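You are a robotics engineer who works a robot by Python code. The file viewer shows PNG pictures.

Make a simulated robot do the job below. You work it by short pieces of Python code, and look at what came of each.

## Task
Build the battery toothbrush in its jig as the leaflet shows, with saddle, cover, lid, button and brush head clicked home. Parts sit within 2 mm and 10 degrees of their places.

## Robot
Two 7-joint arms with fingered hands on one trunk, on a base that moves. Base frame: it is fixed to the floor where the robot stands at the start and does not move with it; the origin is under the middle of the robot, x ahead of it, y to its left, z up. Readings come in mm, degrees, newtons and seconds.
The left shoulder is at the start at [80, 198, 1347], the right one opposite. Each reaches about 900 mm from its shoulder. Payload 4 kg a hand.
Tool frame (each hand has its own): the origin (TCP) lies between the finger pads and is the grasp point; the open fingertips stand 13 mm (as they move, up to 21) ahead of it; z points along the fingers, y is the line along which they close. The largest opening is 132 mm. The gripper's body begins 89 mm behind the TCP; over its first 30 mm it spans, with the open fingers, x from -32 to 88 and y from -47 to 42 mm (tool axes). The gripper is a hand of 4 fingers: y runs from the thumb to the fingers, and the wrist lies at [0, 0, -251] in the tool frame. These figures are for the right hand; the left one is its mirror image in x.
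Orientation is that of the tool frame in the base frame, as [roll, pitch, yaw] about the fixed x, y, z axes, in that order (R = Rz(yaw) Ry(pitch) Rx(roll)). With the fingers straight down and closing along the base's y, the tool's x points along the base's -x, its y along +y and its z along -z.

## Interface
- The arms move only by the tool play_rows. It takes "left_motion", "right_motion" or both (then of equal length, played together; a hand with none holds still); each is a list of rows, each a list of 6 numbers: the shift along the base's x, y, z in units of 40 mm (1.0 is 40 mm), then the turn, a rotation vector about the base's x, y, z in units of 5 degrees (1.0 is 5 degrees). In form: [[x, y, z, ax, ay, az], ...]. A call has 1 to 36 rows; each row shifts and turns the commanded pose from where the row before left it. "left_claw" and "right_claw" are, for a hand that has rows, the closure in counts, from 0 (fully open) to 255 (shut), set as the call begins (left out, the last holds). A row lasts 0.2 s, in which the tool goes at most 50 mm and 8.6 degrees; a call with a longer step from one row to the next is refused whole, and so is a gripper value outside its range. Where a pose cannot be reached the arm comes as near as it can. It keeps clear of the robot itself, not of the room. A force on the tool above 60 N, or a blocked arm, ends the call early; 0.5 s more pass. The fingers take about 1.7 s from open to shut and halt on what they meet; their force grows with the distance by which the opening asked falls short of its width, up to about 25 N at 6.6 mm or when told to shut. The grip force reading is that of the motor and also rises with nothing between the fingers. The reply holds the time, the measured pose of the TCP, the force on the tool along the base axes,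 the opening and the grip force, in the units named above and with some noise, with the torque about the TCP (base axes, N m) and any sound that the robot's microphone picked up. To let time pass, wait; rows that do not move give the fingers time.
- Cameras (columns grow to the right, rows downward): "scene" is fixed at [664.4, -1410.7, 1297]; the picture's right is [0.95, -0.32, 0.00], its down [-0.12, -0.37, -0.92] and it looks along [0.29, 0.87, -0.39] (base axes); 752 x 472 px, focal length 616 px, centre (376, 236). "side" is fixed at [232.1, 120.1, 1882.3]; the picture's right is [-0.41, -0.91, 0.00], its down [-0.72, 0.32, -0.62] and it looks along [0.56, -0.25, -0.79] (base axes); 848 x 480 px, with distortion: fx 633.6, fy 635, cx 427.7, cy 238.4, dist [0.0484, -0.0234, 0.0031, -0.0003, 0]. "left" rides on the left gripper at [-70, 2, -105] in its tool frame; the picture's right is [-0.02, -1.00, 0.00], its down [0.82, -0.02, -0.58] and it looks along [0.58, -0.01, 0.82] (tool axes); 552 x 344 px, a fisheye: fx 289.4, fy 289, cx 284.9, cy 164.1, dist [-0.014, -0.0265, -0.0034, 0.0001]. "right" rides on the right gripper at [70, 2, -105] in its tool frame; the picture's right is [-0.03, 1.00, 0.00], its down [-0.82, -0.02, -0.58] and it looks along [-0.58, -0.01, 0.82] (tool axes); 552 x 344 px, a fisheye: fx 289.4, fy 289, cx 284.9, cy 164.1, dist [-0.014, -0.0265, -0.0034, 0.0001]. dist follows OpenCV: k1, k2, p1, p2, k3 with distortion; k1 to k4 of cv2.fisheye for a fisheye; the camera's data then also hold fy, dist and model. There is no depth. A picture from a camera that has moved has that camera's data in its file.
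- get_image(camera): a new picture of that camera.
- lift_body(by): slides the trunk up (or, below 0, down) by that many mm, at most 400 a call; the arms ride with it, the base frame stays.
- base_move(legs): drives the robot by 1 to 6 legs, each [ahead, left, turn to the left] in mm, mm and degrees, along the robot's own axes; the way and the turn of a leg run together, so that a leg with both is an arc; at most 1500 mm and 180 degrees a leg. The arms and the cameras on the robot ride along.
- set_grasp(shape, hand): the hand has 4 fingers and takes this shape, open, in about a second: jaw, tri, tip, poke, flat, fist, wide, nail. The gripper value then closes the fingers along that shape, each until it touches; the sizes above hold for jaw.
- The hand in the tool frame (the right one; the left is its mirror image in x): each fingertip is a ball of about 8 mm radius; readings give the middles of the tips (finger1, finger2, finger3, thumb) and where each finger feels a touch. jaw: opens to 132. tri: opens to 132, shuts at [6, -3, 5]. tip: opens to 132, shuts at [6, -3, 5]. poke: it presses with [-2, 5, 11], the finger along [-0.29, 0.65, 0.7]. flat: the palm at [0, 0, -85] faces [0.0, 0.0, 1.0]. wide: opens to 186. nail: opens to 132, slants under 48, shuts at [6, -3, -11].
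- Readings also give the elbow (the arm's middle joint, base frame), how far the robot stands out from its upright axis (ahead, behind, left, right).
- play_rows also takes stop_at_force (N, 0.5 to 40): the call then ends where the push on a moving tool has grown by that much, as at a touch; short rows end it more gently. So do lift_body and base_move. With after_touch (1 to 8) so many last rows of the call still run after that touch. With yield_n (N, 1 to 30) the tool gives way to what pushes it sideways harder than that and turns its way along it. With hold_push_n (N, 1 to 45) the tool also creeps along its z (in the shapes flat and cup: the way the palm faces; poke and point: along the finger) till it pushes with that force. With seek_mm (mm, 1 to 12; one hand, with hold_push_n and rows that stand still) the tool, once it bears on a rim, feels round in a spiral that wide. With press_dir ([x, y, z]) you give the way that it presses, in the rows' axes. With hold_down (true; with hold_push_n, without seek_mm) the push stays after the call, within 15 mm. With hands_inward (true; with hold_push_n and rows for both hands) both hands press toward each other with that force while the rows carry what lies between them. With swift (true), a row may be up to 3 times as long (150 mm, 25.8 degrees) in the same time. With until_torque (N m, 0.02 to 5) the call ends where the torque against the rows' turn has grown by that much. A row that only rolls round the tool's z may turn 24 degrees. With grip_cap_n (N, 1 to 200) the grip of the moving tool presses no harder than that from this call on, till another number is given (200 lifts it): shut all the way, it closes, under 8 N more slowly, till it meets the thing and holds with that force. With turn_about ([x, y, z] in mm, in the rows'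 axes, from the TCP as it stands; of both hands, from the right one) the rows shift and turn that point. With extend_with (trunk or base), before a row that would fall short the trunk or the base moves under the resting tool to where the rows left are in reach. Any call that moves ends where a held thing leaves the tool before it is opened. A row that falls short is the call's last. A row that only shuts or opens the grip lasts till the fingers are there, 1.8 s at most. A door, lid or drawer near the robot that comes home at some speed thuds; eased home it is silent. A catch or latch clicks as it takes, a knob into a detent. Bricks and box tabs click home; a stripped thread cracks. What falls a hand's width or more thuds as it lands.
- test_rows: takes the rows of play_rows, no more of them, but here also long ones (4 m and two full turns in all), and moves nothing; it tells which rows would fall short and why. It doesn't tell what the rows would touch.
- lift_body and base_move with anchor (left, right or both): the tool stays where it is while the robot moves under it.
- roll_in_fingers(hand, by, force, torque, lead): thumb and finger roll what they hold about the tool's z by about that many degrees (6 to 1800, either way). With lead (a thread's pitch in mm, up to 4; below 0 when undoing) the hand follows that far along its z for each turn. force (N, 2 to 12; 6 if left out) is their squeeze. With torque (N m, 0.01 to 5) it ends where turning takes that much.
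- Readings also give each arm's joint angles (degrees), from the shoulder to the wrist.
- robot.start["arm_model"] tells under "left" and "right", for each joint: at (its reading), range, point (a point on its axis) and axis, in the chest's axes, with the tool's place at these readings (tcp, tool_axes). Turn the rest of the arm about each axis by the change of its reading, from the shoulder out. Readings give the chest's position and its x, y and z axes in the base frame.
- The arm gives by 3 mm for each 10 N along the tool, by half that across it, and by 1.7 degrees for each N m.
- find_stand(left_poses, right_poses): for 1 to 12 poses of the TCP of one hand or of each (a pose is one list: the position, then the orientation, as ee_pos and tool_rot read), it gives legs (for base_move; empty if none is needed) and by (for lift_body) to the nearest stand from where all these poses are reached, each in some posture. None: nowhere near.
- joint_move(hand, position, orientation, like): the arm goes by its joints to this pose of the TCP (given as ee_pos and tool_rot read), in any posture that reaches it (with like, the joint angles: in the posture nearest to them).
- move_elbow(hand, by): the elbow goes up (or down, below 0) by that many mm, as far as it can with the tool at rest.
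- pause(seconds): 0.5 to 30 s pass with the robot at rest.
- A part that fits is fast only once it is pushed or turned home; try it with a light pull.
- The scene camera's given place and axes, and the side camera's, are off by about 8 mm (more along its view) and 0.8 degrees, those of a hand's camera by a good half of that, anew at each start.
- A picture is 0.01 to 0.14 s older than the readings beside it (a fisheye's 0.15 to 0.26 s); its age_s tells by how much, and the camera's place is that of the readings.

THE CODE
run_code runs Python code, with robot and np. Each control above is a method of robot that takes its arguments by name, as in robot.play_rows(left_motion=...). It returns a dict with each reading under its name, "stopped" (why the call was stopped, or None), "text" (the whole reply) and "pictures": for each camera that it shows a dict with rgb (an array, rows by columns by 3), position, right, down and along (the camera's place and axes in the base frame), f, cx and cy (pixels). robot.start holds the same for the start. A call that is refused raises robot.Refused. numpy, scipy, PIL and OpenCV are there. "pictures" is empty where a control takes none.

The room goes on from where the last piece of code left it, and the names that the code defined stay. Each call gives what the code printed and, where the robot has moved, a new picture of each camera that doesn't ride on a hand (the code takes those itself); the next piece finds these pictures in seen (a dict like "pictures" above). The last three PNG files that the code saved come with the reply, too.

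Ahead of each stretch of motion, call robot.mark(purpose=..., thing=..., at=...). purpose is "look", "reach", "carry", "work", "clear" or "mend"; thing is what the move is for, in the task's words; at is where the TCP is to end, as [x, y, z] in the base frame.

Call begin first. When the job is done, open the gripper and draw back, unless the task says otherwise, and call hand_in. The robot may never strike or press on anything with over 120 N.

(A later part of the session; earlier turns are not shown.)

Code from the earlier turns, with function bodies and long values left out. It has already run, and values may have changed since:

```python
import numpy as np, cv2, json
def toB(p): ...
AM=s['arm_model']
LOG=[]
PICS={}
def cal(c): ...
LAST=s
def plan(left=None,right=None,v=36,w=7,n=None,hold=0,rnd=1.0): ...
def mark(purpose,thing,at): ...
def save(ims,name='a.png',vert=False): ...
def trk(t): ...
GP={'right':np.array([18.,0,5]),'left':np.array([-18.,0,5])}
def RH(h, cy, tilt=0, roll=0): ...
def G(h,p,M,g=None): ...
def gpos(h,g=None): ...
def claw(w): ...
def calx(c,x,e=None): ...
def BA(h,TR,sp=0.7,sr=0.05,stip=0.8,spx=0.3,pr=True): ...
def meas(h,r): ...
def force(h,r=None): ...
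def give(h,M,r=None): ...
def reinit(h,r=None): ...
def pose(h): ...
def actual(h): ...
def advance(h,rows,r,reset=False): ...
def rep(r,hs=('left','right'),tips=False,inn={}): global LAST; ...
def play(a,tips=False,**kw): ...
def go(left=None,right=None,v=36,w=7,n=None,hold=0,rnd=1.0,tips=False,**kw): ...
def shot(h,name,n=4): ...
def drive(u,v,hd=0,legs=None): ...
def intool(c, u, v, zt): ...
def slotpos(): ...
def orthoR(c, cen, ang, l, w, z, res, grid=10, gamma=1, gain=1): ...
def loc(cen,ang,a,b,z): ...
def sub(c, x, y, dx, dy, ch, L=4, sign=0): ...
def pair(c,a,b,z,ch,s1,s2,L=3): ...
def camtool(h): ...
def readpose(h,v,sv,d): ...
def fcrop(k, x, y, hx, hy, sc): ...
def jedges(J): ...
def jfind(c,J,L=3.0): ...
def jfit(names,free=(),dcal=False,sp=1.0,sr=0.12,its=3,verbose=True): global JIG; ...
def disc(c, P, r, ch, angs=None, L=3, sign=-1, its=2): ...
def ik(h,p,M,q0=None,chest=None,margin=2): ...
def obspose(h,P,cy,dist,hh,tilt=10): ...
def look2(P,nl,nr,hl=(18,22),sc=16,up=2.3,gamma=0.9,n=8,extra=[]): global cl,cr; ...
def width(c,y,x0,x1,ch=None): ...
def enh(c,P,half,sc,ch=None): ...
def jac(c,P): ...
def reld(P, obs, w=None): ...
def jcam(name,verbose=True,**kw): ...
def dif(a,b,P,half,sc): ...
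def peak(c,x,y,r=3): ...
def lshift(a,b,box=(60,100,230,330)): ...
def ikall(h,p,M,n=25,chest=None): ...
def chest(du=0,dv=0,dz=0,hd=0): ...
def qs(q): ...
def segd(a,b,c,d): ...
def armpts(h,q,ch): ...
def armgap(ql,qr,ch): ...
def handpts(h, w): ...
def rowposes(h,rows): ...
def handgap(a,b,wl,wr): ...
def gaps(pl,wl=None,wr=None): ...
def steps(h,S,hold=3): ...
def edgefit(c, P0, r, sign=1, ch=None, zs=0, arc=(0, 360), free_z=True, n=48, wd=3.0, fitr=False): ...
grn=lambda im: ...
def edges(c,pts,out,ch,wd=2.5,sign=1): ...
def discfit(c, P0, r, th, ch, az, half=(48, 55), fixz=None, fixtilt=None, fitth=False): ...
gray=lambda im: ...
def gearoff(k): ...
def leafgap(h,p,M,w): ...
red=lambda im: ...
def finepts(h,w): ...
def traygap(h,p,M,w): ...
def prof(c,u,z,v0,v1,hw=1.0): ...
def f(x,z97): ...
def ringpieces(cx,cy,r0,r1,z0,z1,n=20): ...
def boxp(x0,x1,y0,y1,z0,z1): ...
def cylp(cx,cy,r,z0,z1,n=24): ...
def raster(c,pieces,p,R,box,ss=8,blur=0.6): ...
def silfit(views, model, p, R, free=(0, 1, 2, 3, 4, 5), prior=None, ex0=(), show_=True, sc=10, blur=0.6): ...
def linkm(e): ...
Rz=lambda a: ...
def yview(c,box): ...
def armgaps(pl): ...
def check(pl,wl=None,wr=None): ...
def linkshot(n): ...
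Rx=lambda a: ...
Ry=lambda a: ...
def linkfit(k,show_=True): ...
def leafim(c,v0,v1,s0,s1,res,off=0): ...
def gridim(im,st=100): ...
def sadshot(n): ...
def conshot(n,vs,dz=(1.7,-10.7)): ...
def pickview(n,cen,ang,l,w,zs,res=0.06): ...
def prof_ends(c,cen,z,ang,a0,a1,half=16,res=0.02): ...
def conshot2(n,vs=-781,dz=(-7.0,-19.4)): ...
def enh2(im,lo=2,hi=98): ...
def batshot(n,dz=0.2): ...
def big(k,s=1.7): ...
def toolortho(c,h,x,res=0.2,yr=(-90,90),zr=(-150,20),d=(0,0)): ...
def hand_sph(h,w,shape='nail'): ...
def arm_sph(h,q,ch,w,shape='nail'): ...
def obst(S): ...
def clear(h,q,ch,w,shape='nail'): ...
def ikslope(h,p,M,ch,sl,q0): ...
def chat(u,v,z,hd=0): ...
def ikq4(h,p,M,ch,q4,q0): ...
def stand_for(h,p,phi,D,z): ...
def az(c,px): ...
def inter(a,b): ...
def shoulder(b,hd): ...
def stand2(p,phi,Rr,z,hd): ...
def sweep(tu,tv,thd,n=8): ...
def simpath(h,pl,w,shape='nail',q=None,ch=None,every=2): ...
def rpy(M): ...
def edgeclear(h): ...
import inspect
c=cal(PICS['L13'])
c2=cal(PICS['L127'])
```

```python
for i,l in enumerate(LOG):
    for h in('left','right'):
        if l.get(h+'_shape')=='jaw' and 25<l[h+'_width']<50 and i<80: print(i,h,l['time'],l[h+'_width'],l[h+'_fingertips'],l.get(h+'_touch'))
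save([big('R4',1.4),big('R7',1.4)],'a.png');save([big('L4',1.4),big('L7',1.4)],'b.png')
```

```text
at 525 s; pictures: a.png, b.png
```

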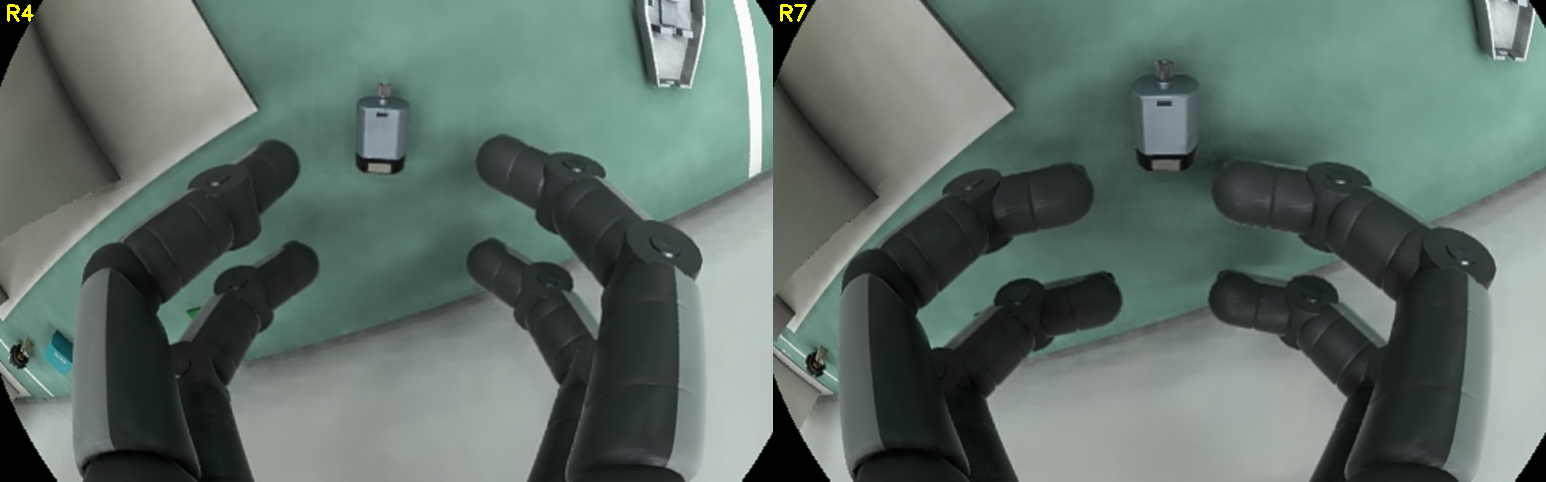

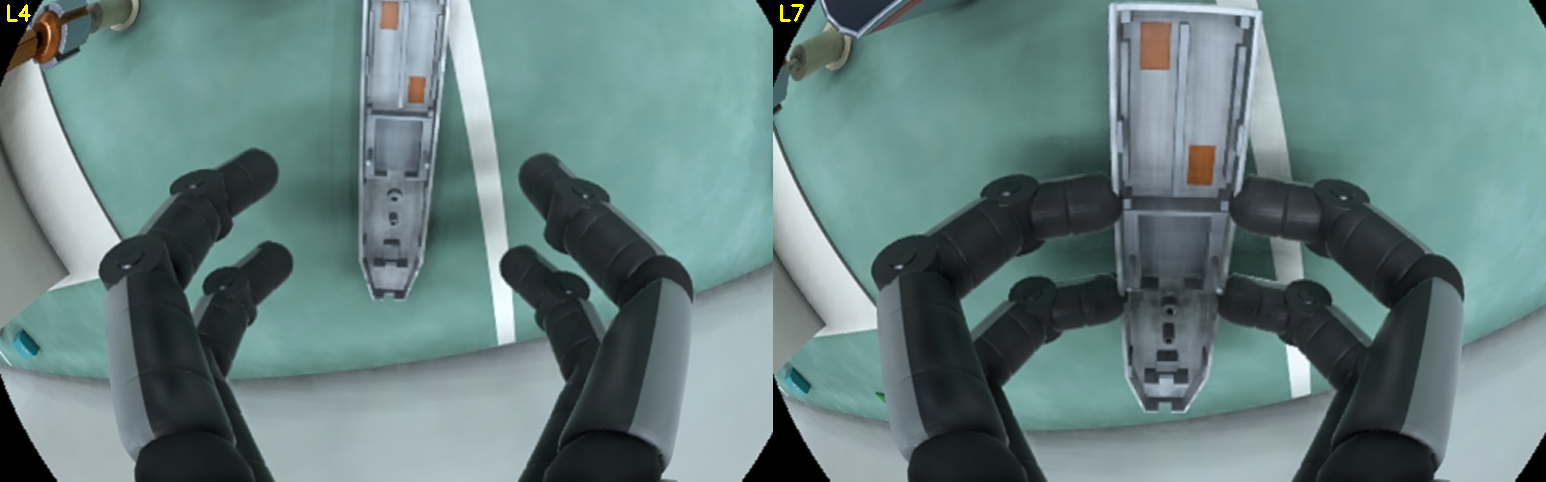

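```python
JM=np.array([0,0,5.]);GP['left']=JM
Mv=RH('left',180,0);Mj=RH('left',90,0)
print(gpos('left'))
pl=plan(left=[G('left',(749,-790,868),Mv),G('left',(741,-640,875),Mv),G('left',(739,-481.3,862),Mv)],hold=2)
check(pl,wl=100);q=simpath('left',pl,100,'jaw')
q,e=ik('left',*G('left',(739,-481.3,810),Mv),q);print(qs(q),e)
for t in np.linspace(0,1,6):
    q,e=ik('left',*G('left',(739+25*t,-481.3-343*t,870),RH('left',180-90*t,0)),q);print(qs(q),round(e,1))
q,e=ik('left',*G('left',(764.4,-824,832),Mj),q);print(qs(q),e)
print(AM['left']['range'])
```

```text
[ 748.92 -797.76  842.14]
14 rows; every row is in reach
 hands 110 arms (202, '  20  -36   38   94  141  118   30', '   6  -35   63   73  135  126  -51')
  left tray 54.2 leaf 92
0 [ 749. -794.  854.]  -43  -16   29   83  140  118   93 0.0 {'arm_gm': 377, 'arm_tb': 275, 'arm_wall': 346, 'h_gm': 176, 'h_gus': 465, 'h_wall': 354, 'zmin': 1029}
2 [ 747. -750.  875.]  -37  -24   34   89  137  123   84 0.0 {'arm_gm': 375, 'arm_tb': 287, 'arm_wall': 347, 'h_gm': 184, 'h_gus': 425, 'h_wall': 355, 'zmin': 1039}
4 [ 743. -683.  878.]  -26  -32   35   95  138  122   73 0.0 {'arm_gm': 329, 'arm_tb': 292, 'arm_wall': 351, 'h_gm': 189, 'h_gus': 371, 'h_wall': 359, 'zmin': 1043}
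6 [ 741. -615.  878.]  -11  -37   36   98  139  121   60 0.0 {'arm_gm': 281, 'arm_tb': 294, 'arm_wall': 353, 'h_gm': 182, 'h_gus': 321, 'h_wall': 361, 'zmin': 1047}
8 [ 740. -548.  872.]    5  -38   37   97  140  119   45 0.0 {'arm_gm': 238, 'arm_tb': 297, 'arm_wall': 354, 'h_gm': 128, 'h_gus': 276, 'h_wall': 362, 'zmin': 1046}
10 [ 739. -490.  868.]   19  -37   38   94  140  118   32 0.0 {'arm_gm': 209, 'arm_tb': 309, 'arm_wall': 355, 'h_gm': 92, 'h_gus': 245, 'h_wall': 363, 'zmin': 1044}
12 [ 739. -481.  867.]   20  -36   38   94  141  118   30 0.0 {'arm_gm': 206, 'arm_tb': 311, 'arm_wall': 355, 'h_gm': 89, 'h_gus': 241, 'h_wall': 363, 'zmin': 1043}
13 [ 739. -481.  867.]   20  -36   38   94  141  118   30 0.0 {'arm_gm': 206, 'arm_tb': 311, 'arm_wall': 355, 'h_gm': 89, 'h_gus': 241, 'h_wall': 363, 'zmin': 1043}
  20  -32   31   88  147  106   36 7.1965738511762e-05
  20  -37   40   94  140  119   29 0.0
   4  -39   40   95  140  118   28 0.0
 -12  -38   41   93  140  119   26 0.0
 -25  -33   41   89  139  120   21 0.0
 -36  -25   41   81  139  120   14 0.0
 -45  -16   40   72  140  119    4 0.0
 -44  -13   34   69  144  111    9 5.016515127086386e-05
[[-107.0, 107.0], [-66.0, 124.0], [-26.0, 95.0], [2.0, 147.0], [-164.0, 164.0], [-164.0, 164.0], [-172.0, 172.0]]
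at 525 s; pictures: scene, side
```

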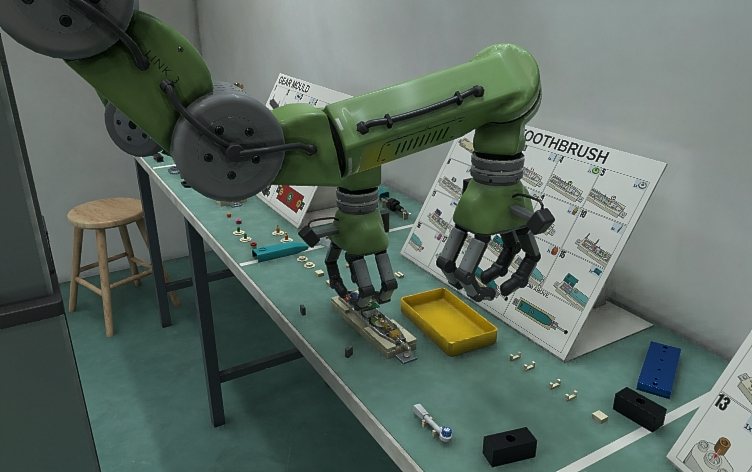

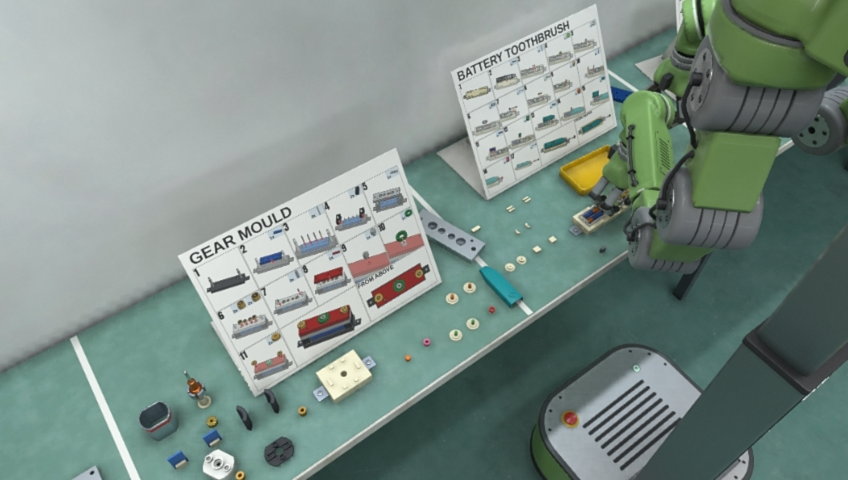

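```python
mark('reach','cover',(739,-481.3,815))
# first rows: straight up, fingers still narrow
pl=plan(left=[G('left',(750,-796,872),Mv),G('left',(756,-640,872),Mv),G('left',(739,-481.3,858),Mv)],hold=2)
check(pl,wl=100)
ps=rowposes('left',pl['left_motion']);print([p.round().tolist() for p,M in ps[:4]])
rows=pl['left_motion']
```

```text
14 rows; every row is in reach
 hands 108 arms (200, '  20  -36   38   93  141  117   31', '   6  -35   63   73  135  126  -51')
  left tray 54.3 leaf 90
[[749.0, -796.0, 855.0], [750.0, -786.0, 872.0], [752.0, -757.0, 877.0], [753.0, -722.0, 877.0]]
at 525 s; pictures: scene, side
```

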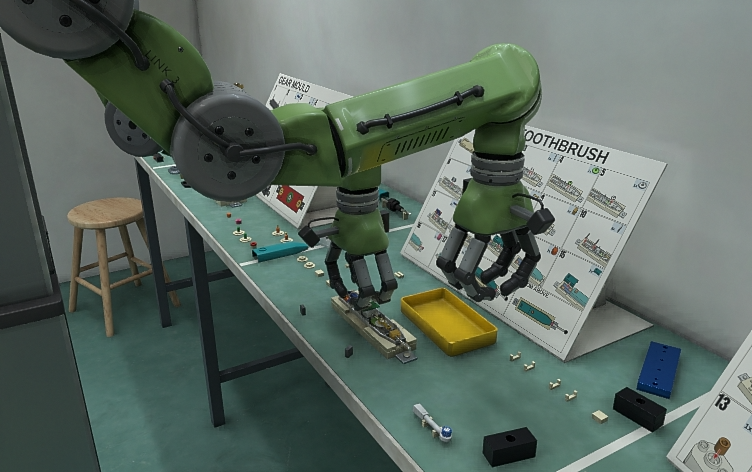

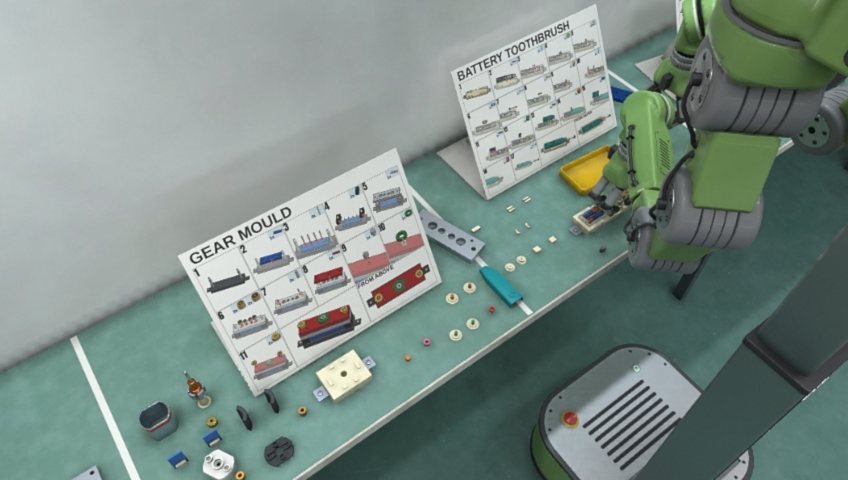

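```python
rows=[list(r) for r in pl['left_motion']]
rows[0][2]+=8/40;rows[2][2]-=4/40;rows[3][2]-=4/40
r=play({'left_motion':rows},left_claw=0)
r=robot.set_grasp(shape='jaw',hand='left');rep(r,['left'],tips=True)
c=shot('left','L144',6)
save([big('L144',2)],'a.png')
save([orthoR(c,(0,0),0,(680,815),(-520,-440),z,0.15,grid=10,gamma=0.9) for z in (800,817)],'b.png')
```

```text
t 528.4 stopped None ['stops so far: 1']
  left G [ 738.7  -480.06  858.54] ypr [ 0.3 -0.  -0.3] inn [-0.4, 1.7, 0.7] F [ 0.2  0.5 -0.5] T [ 0.   -0.03  0.02] w 131.0 g 0.1 q [ 21 -35  36  94 141 118  30] touch None
t 529.3 stopped None ['stops so far: 1']
  left G [ 738.7  -480.06  858.54] ypr [ 0.3 -0.  -0.3] inn None F [-0.9 -0.5 -0.6] T [0.04 0.   0.01] w 131.0 g 0.0 q [ 21 -35  36  94 141 118  30] touch None
   tips [[-18.3, 74.0, 5.1], [17.7, 73.8, 5.6], [17.3, -73.9, 4.8], [-18.3, -74.1, 5.3]]
at 529 s; pictures: scene, side, a.png, b.png
```

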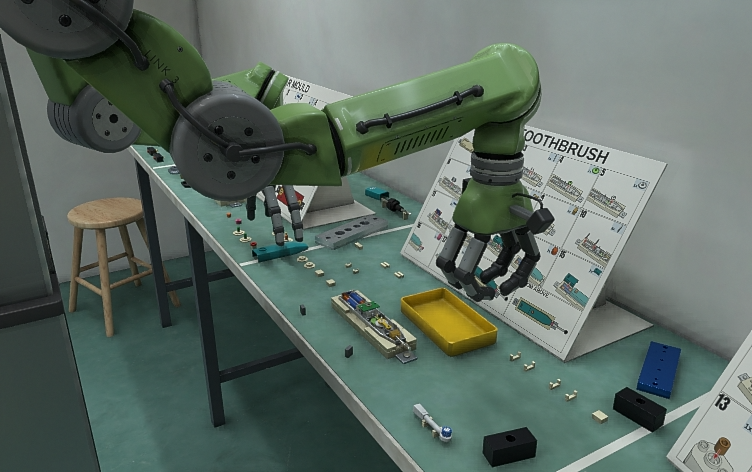

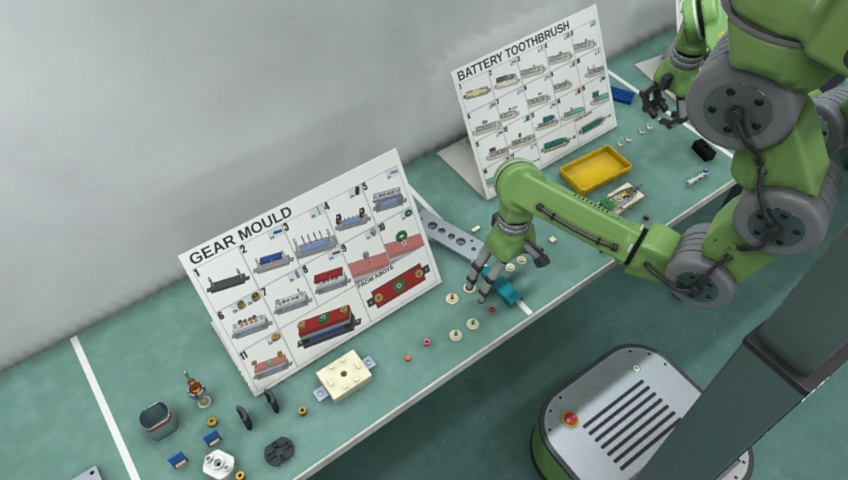

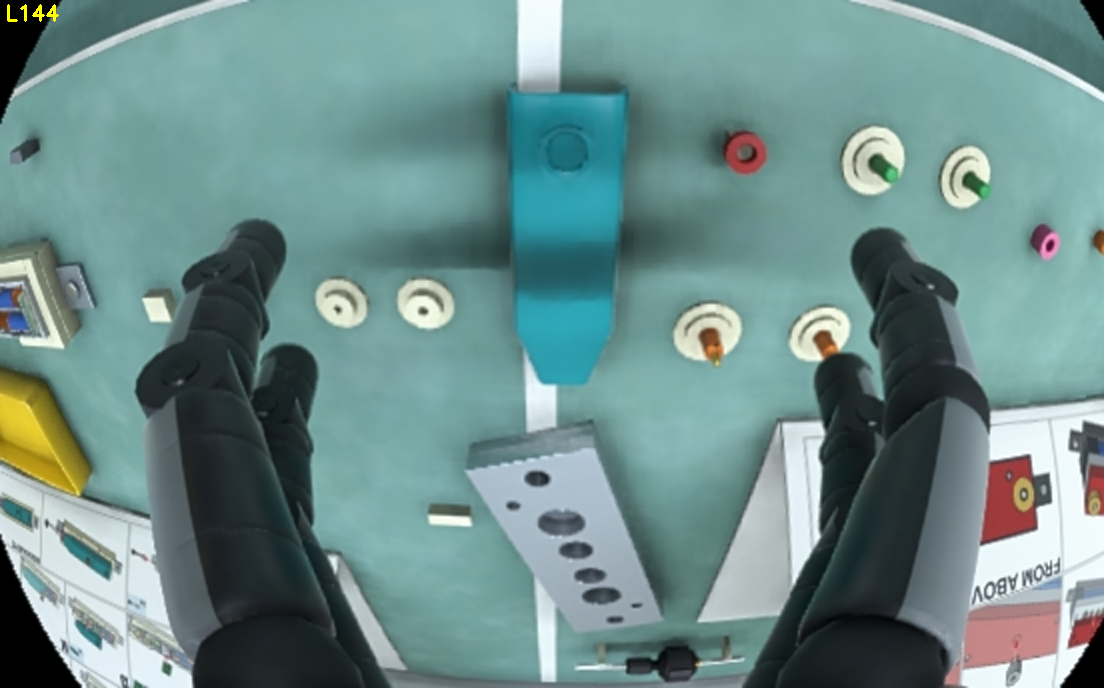

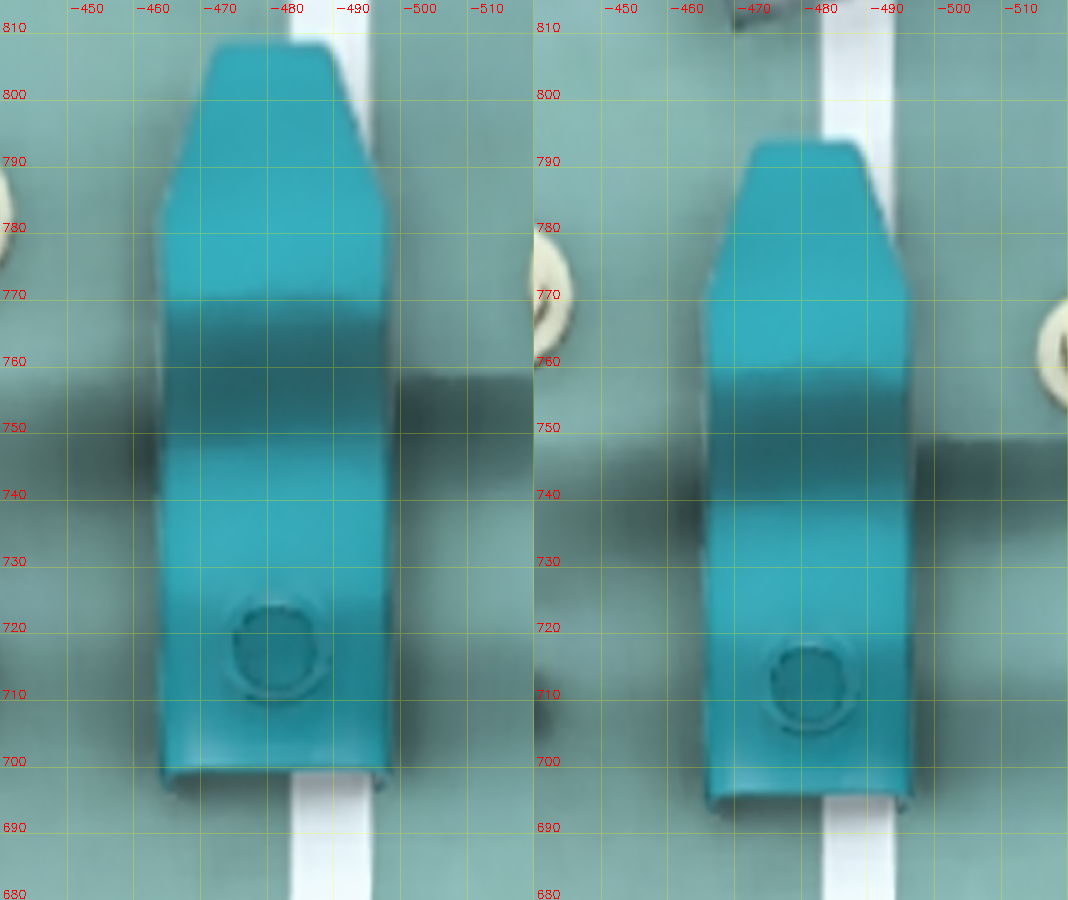

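```python
Mv2=RH('left',180.2,0)
pl=plan(left=[G('left',(739,-481.2,822),Mv2)],n=8,hold=2)
print([p.round(1).tolist() for p,M in rowposes('left',pl['left_motion'])])
r=play(pl,tips=True,left_claw=claw(44))
c=shot('left','L145',6)
save([big('L145',2)],'a.png')
p,M=c['tool'];print([(p+M@np.array(t)).round(1) for t in c['tips']])
save([orthoR(c,(0,0),0,(680,815),(-520,-440),z,0.15,grid=10,gamma=0.9) for z in (800,816)],'b.png')
```

```text
[[738.7, -480.1, 862.0], [738.8, -480.2, 857.4], [738.8, -480.4, 851.4], [738.9, -480.6, 845.3], [738.9, -480.8, 839.2], [739.0, -481.0, 833.1], [739.0, -481.2, 828.5], [739.0, -481.2, 827.0], [739.0, -481.2, 827.0], [739.0, -481.2, 827.0]]
t 531.5 stopped None ['stops so far: 1']
  left G [ 738.87 -481.63  821.48] ypr [0.3 0.  0. ] inn [-0.3, -1.0, -1.2] F [ 0.4 -0.  -0. ] T [ 0.    0.02 -0.01] w 44.7 g 0.1 q [ 20 -32  31  91 145 108  35] touch None
   tips [[-17.7, 29.3, 4.8], [18.2, 28.9, 5.0], [17.8, -29.1, 4.9], [-19.1, -31.9, 6.4]]
[array([ 721.3, -511. ,  821.7]), array([ 757.2, -510.4,  821.5]), array([ 756.5, -452.4,  821.6]), array([ 719.6, -449.8,  820.1])]
at 532 s; pictures: scene, side, a.png, b.png
```

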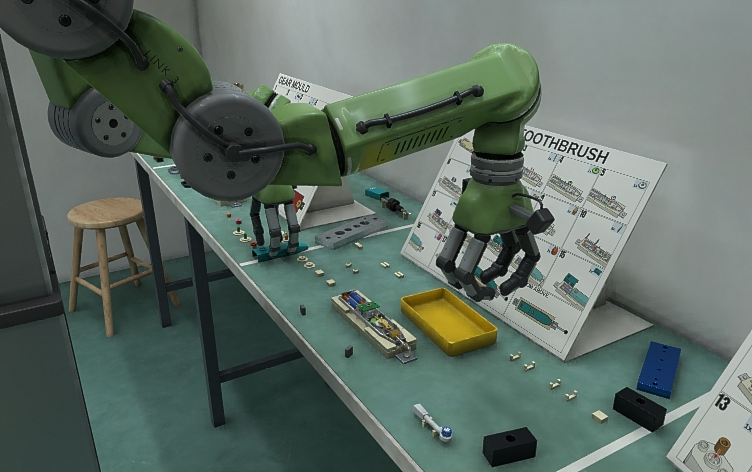

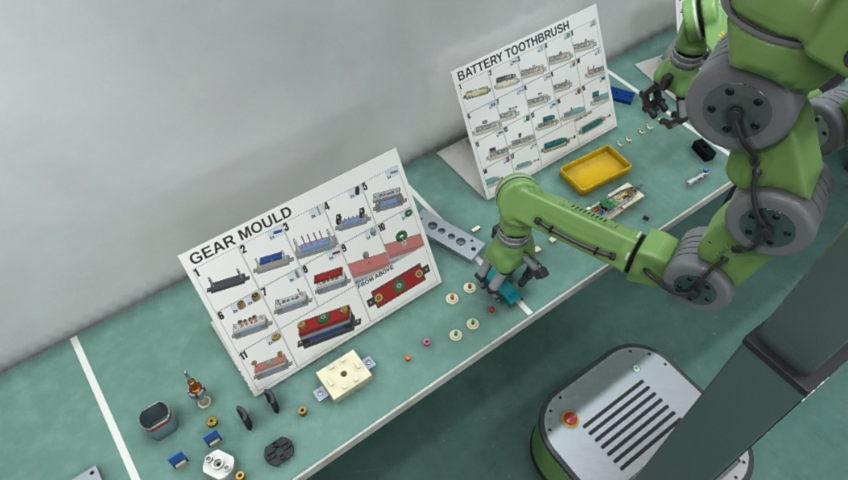

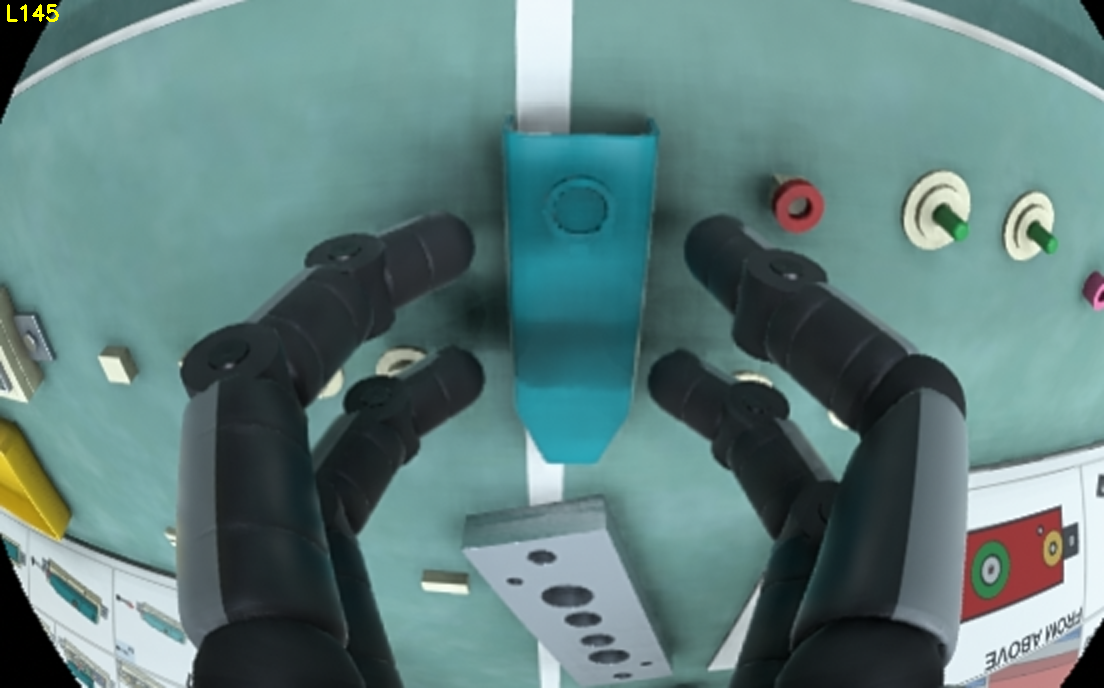

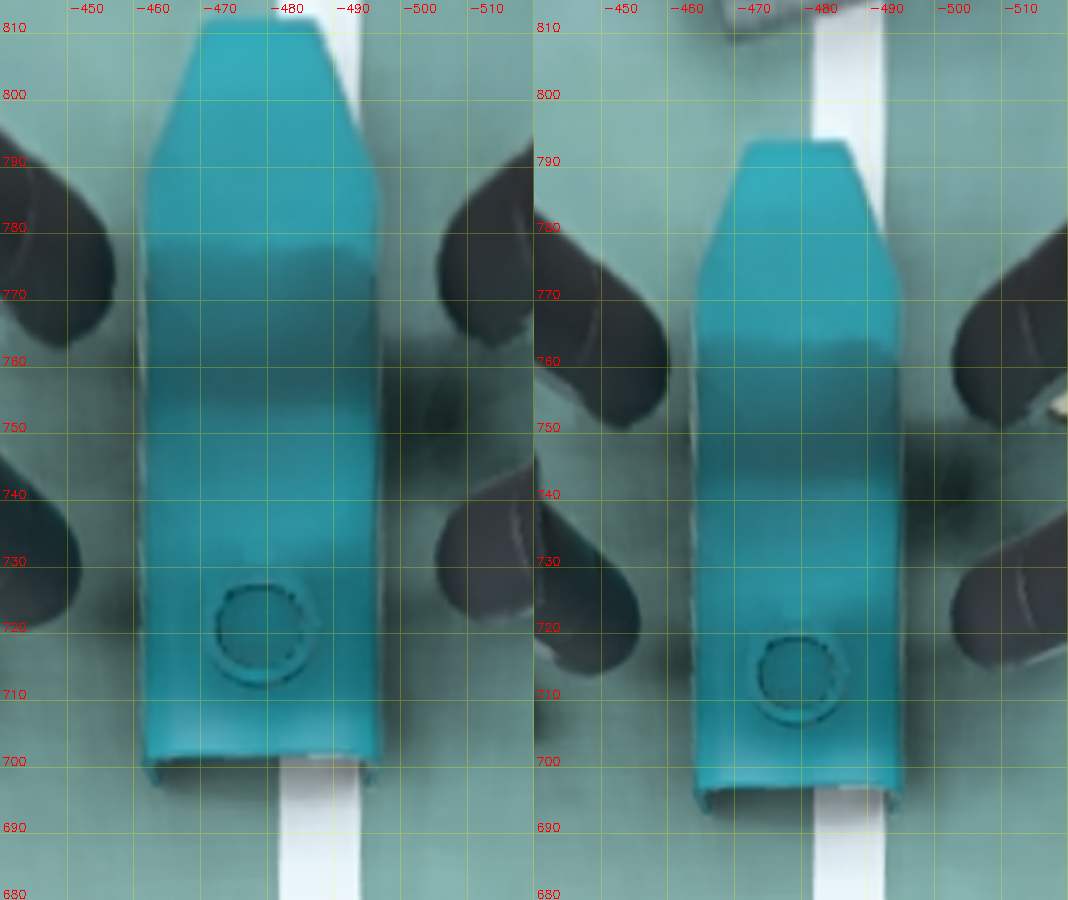

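```python
c=shot('left','L146',8)
print(toB(c['raw'][0]).round(2),toB(PICS['L146']['position']).round(2),c['psd'])
save([orthoR(c,(0,0),0,(680,815),(-520,-440),z,0.15,grid=10,gamma=0.9) for z in (800,816,821.5)],'b.png')
```

```text
[ 669.21 -484.42  931.3 ] [ 668.81 -484.02  931.43] [0. 0. 0.]
at 532 s; pictures: b.png
```

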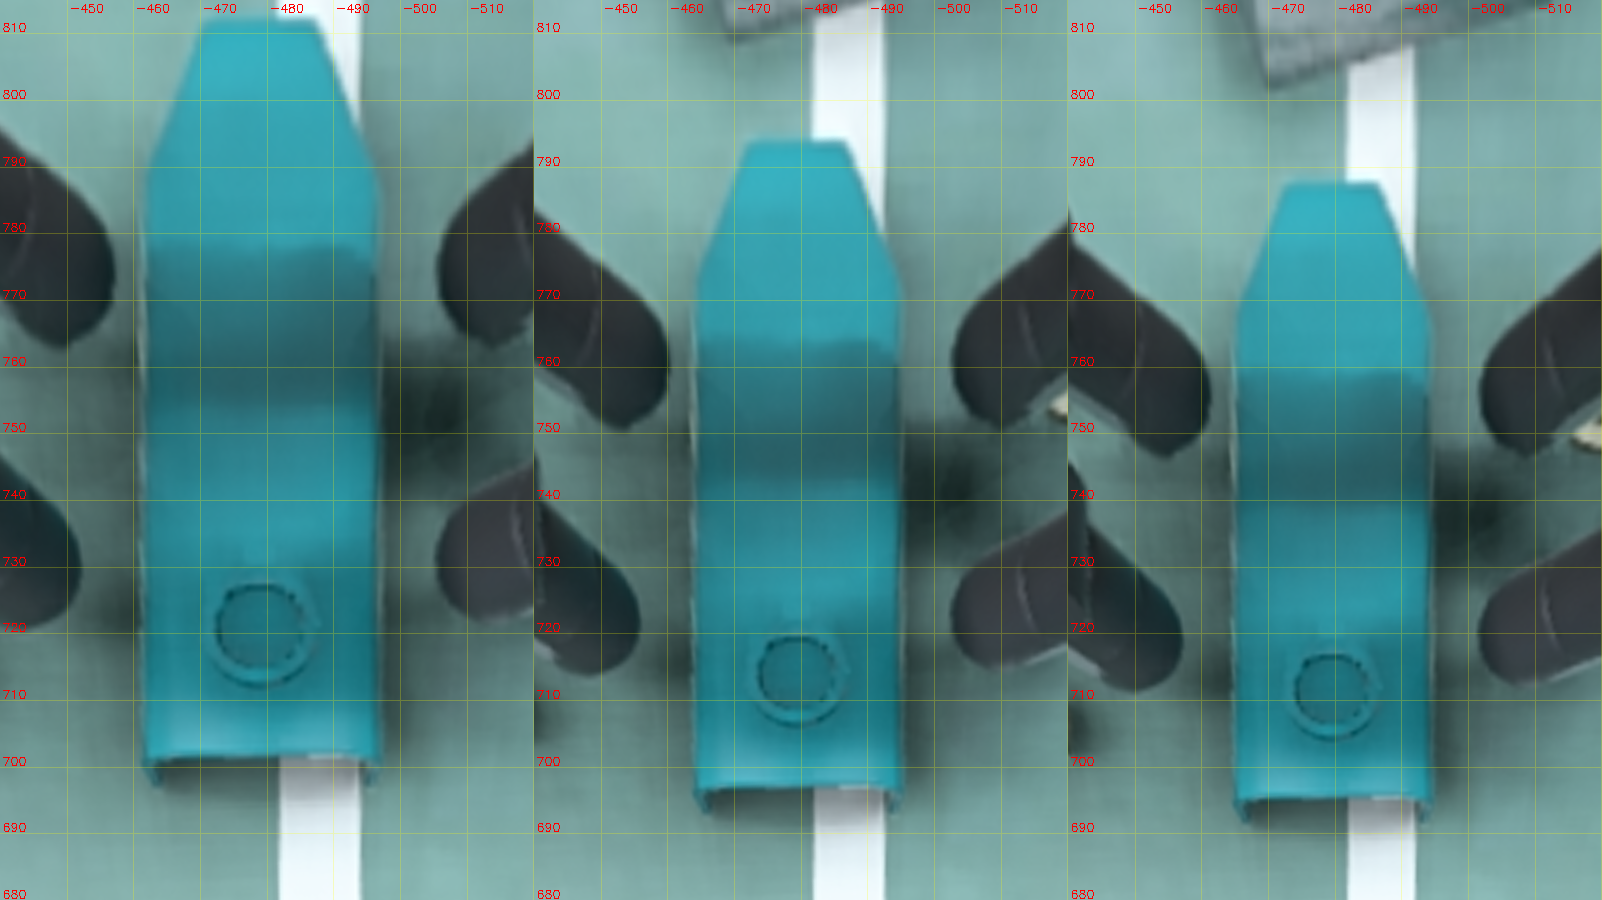

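```python
r=play(steps('left',[[0,1.2,-4.5],[0,0.5,-4.5],[0,0,-3.2]],hold=2),tips=True,stop_at_force=3)
if not r['stopped']:
    r=play(steps('left',[],hold=4),tips=True,left_claw=255,grip_cap_n=12)
c=shot('left','L147',8)
save([big('L147',2)],'a.png')
save([orthoR(c,(0,0),0,(680,815),(-520,-440),z,0.15,grid=10,gamma=0.9) for z in (800,809.2,816)],'b.png')
```

```text
t 532.9 stopped stopped in row 5 (left hand): the force on the tool changed by as much as was asked; the commanded pose now lies on the row's line, as far along as the tool got ['stops so far: 1', "stopped in row 5 (left hand): the force on the tool changed by as much as was asked; the commanded pose now lies on the row's line, as far along as the tool got"]
  left G [ 738.86 -480.21  809.56] ypr [ 0.4  0.  -0. ] inn ([0.1, -0.3, -0.1], 'reset') F [-0.5 -0.2  1.4] T [-0.01 -0.02  0.05] w 44.6 g 0.1 q [ 21 -31  30  89 146 106  36] touch [[-20.4, 29.4, 14.8], None, None, None]
   tips [[-17.2, 29.7, 5.0], [18.5, 29.8, 5.2], [18.2, -30.4, 5.2], [-18.9, -30.8, 5.1]]
at 533 s; pictures: scene, side, a.png, b.png
```

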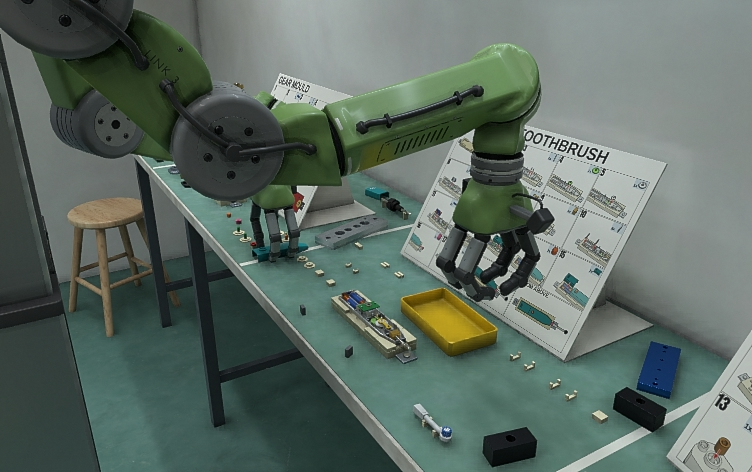

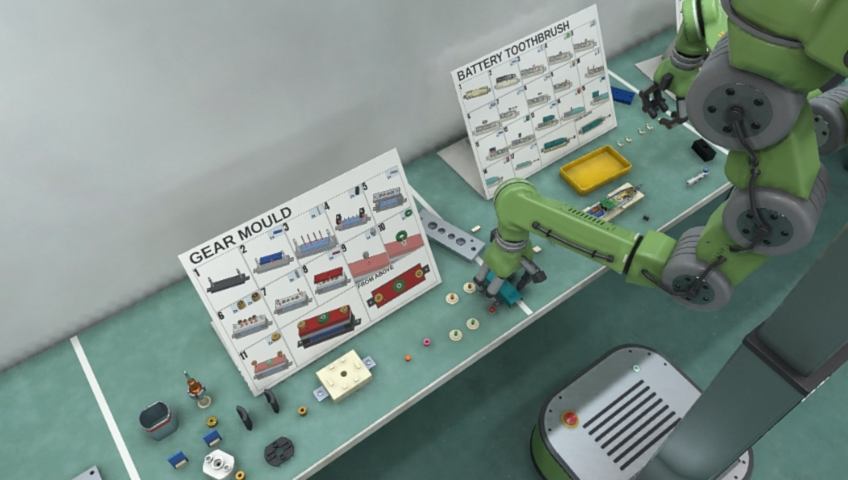

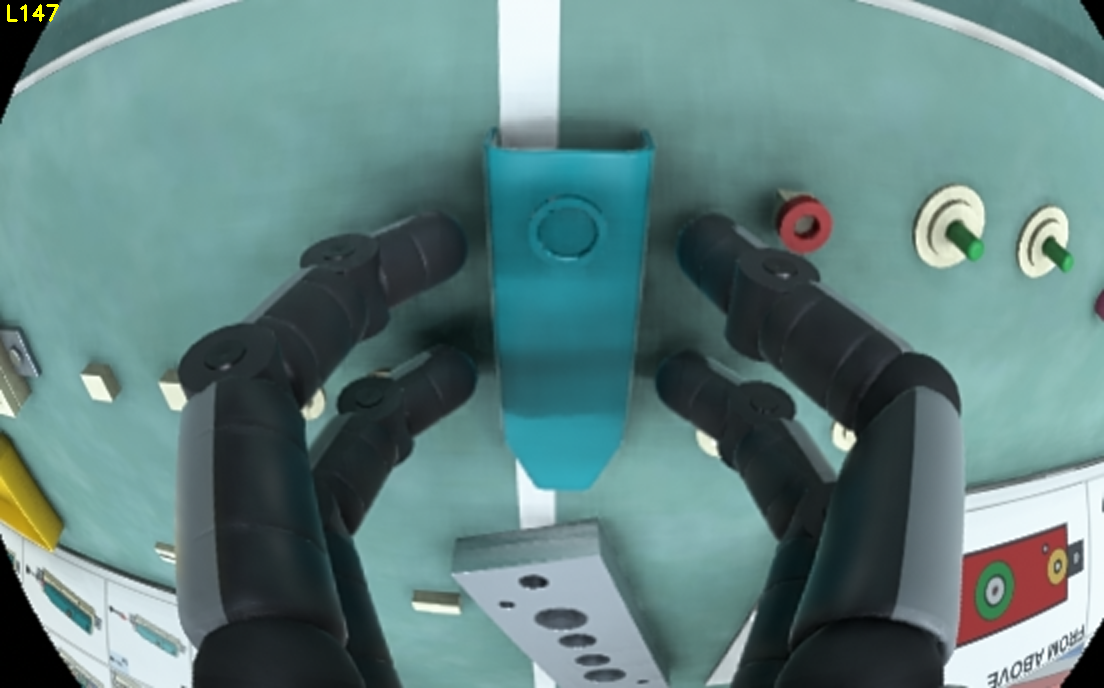

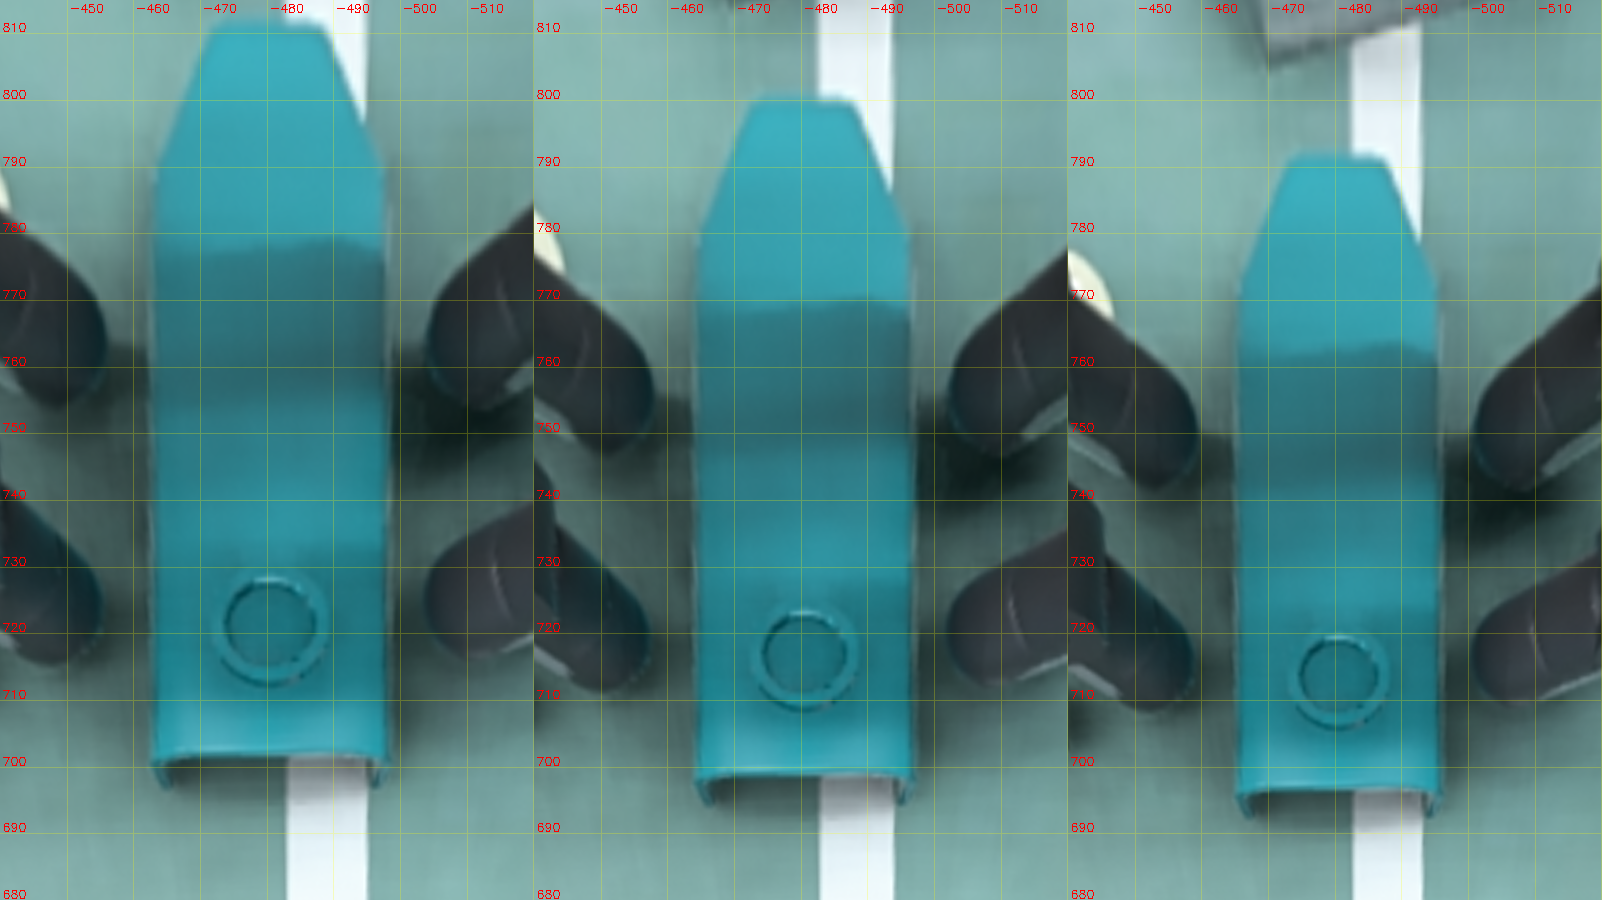

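```python
r=play(steps('left',[[0,-0.3,0.7]],hold=4),tips=True,left_claw=255,grip_cap_n=12)
c=shot('left','L148',8)
save([big('L148',2)],'a.png')
save([orthoR(c,(0,0),0,(680,815),(-520,-440),z,0.15,grid=10,gamma=0.9) for z in (800,816)],'b.png')
```

```text
t 534.9 stopped None ['stops so far: 1']
  left G [ 738.9  -480.38  809.59] ypr [ 0.4  0.  -0. ] inn [-0.1, 0.2, -0.5] F [0.  0.1 0. ] T [-0.02  0.01  0.02] w 29.3 g 11.5 q [ 21 -31  30  89 146 106  36] touch [[-17.6, 16.5, 5.5], [18.0, 17.5, 5.2], [18.5, -15.7, 3.8], [-18.6, -15.9, 5.0]]
   tips [[-18.8, 22.6, 5.0], [17.2, 22.0, 5.2], [18.1, -22.0, 4.1], [-19.7, -21.0, 5.1]]
at 535 s; pictures: scene, side, a.png, b.png
```

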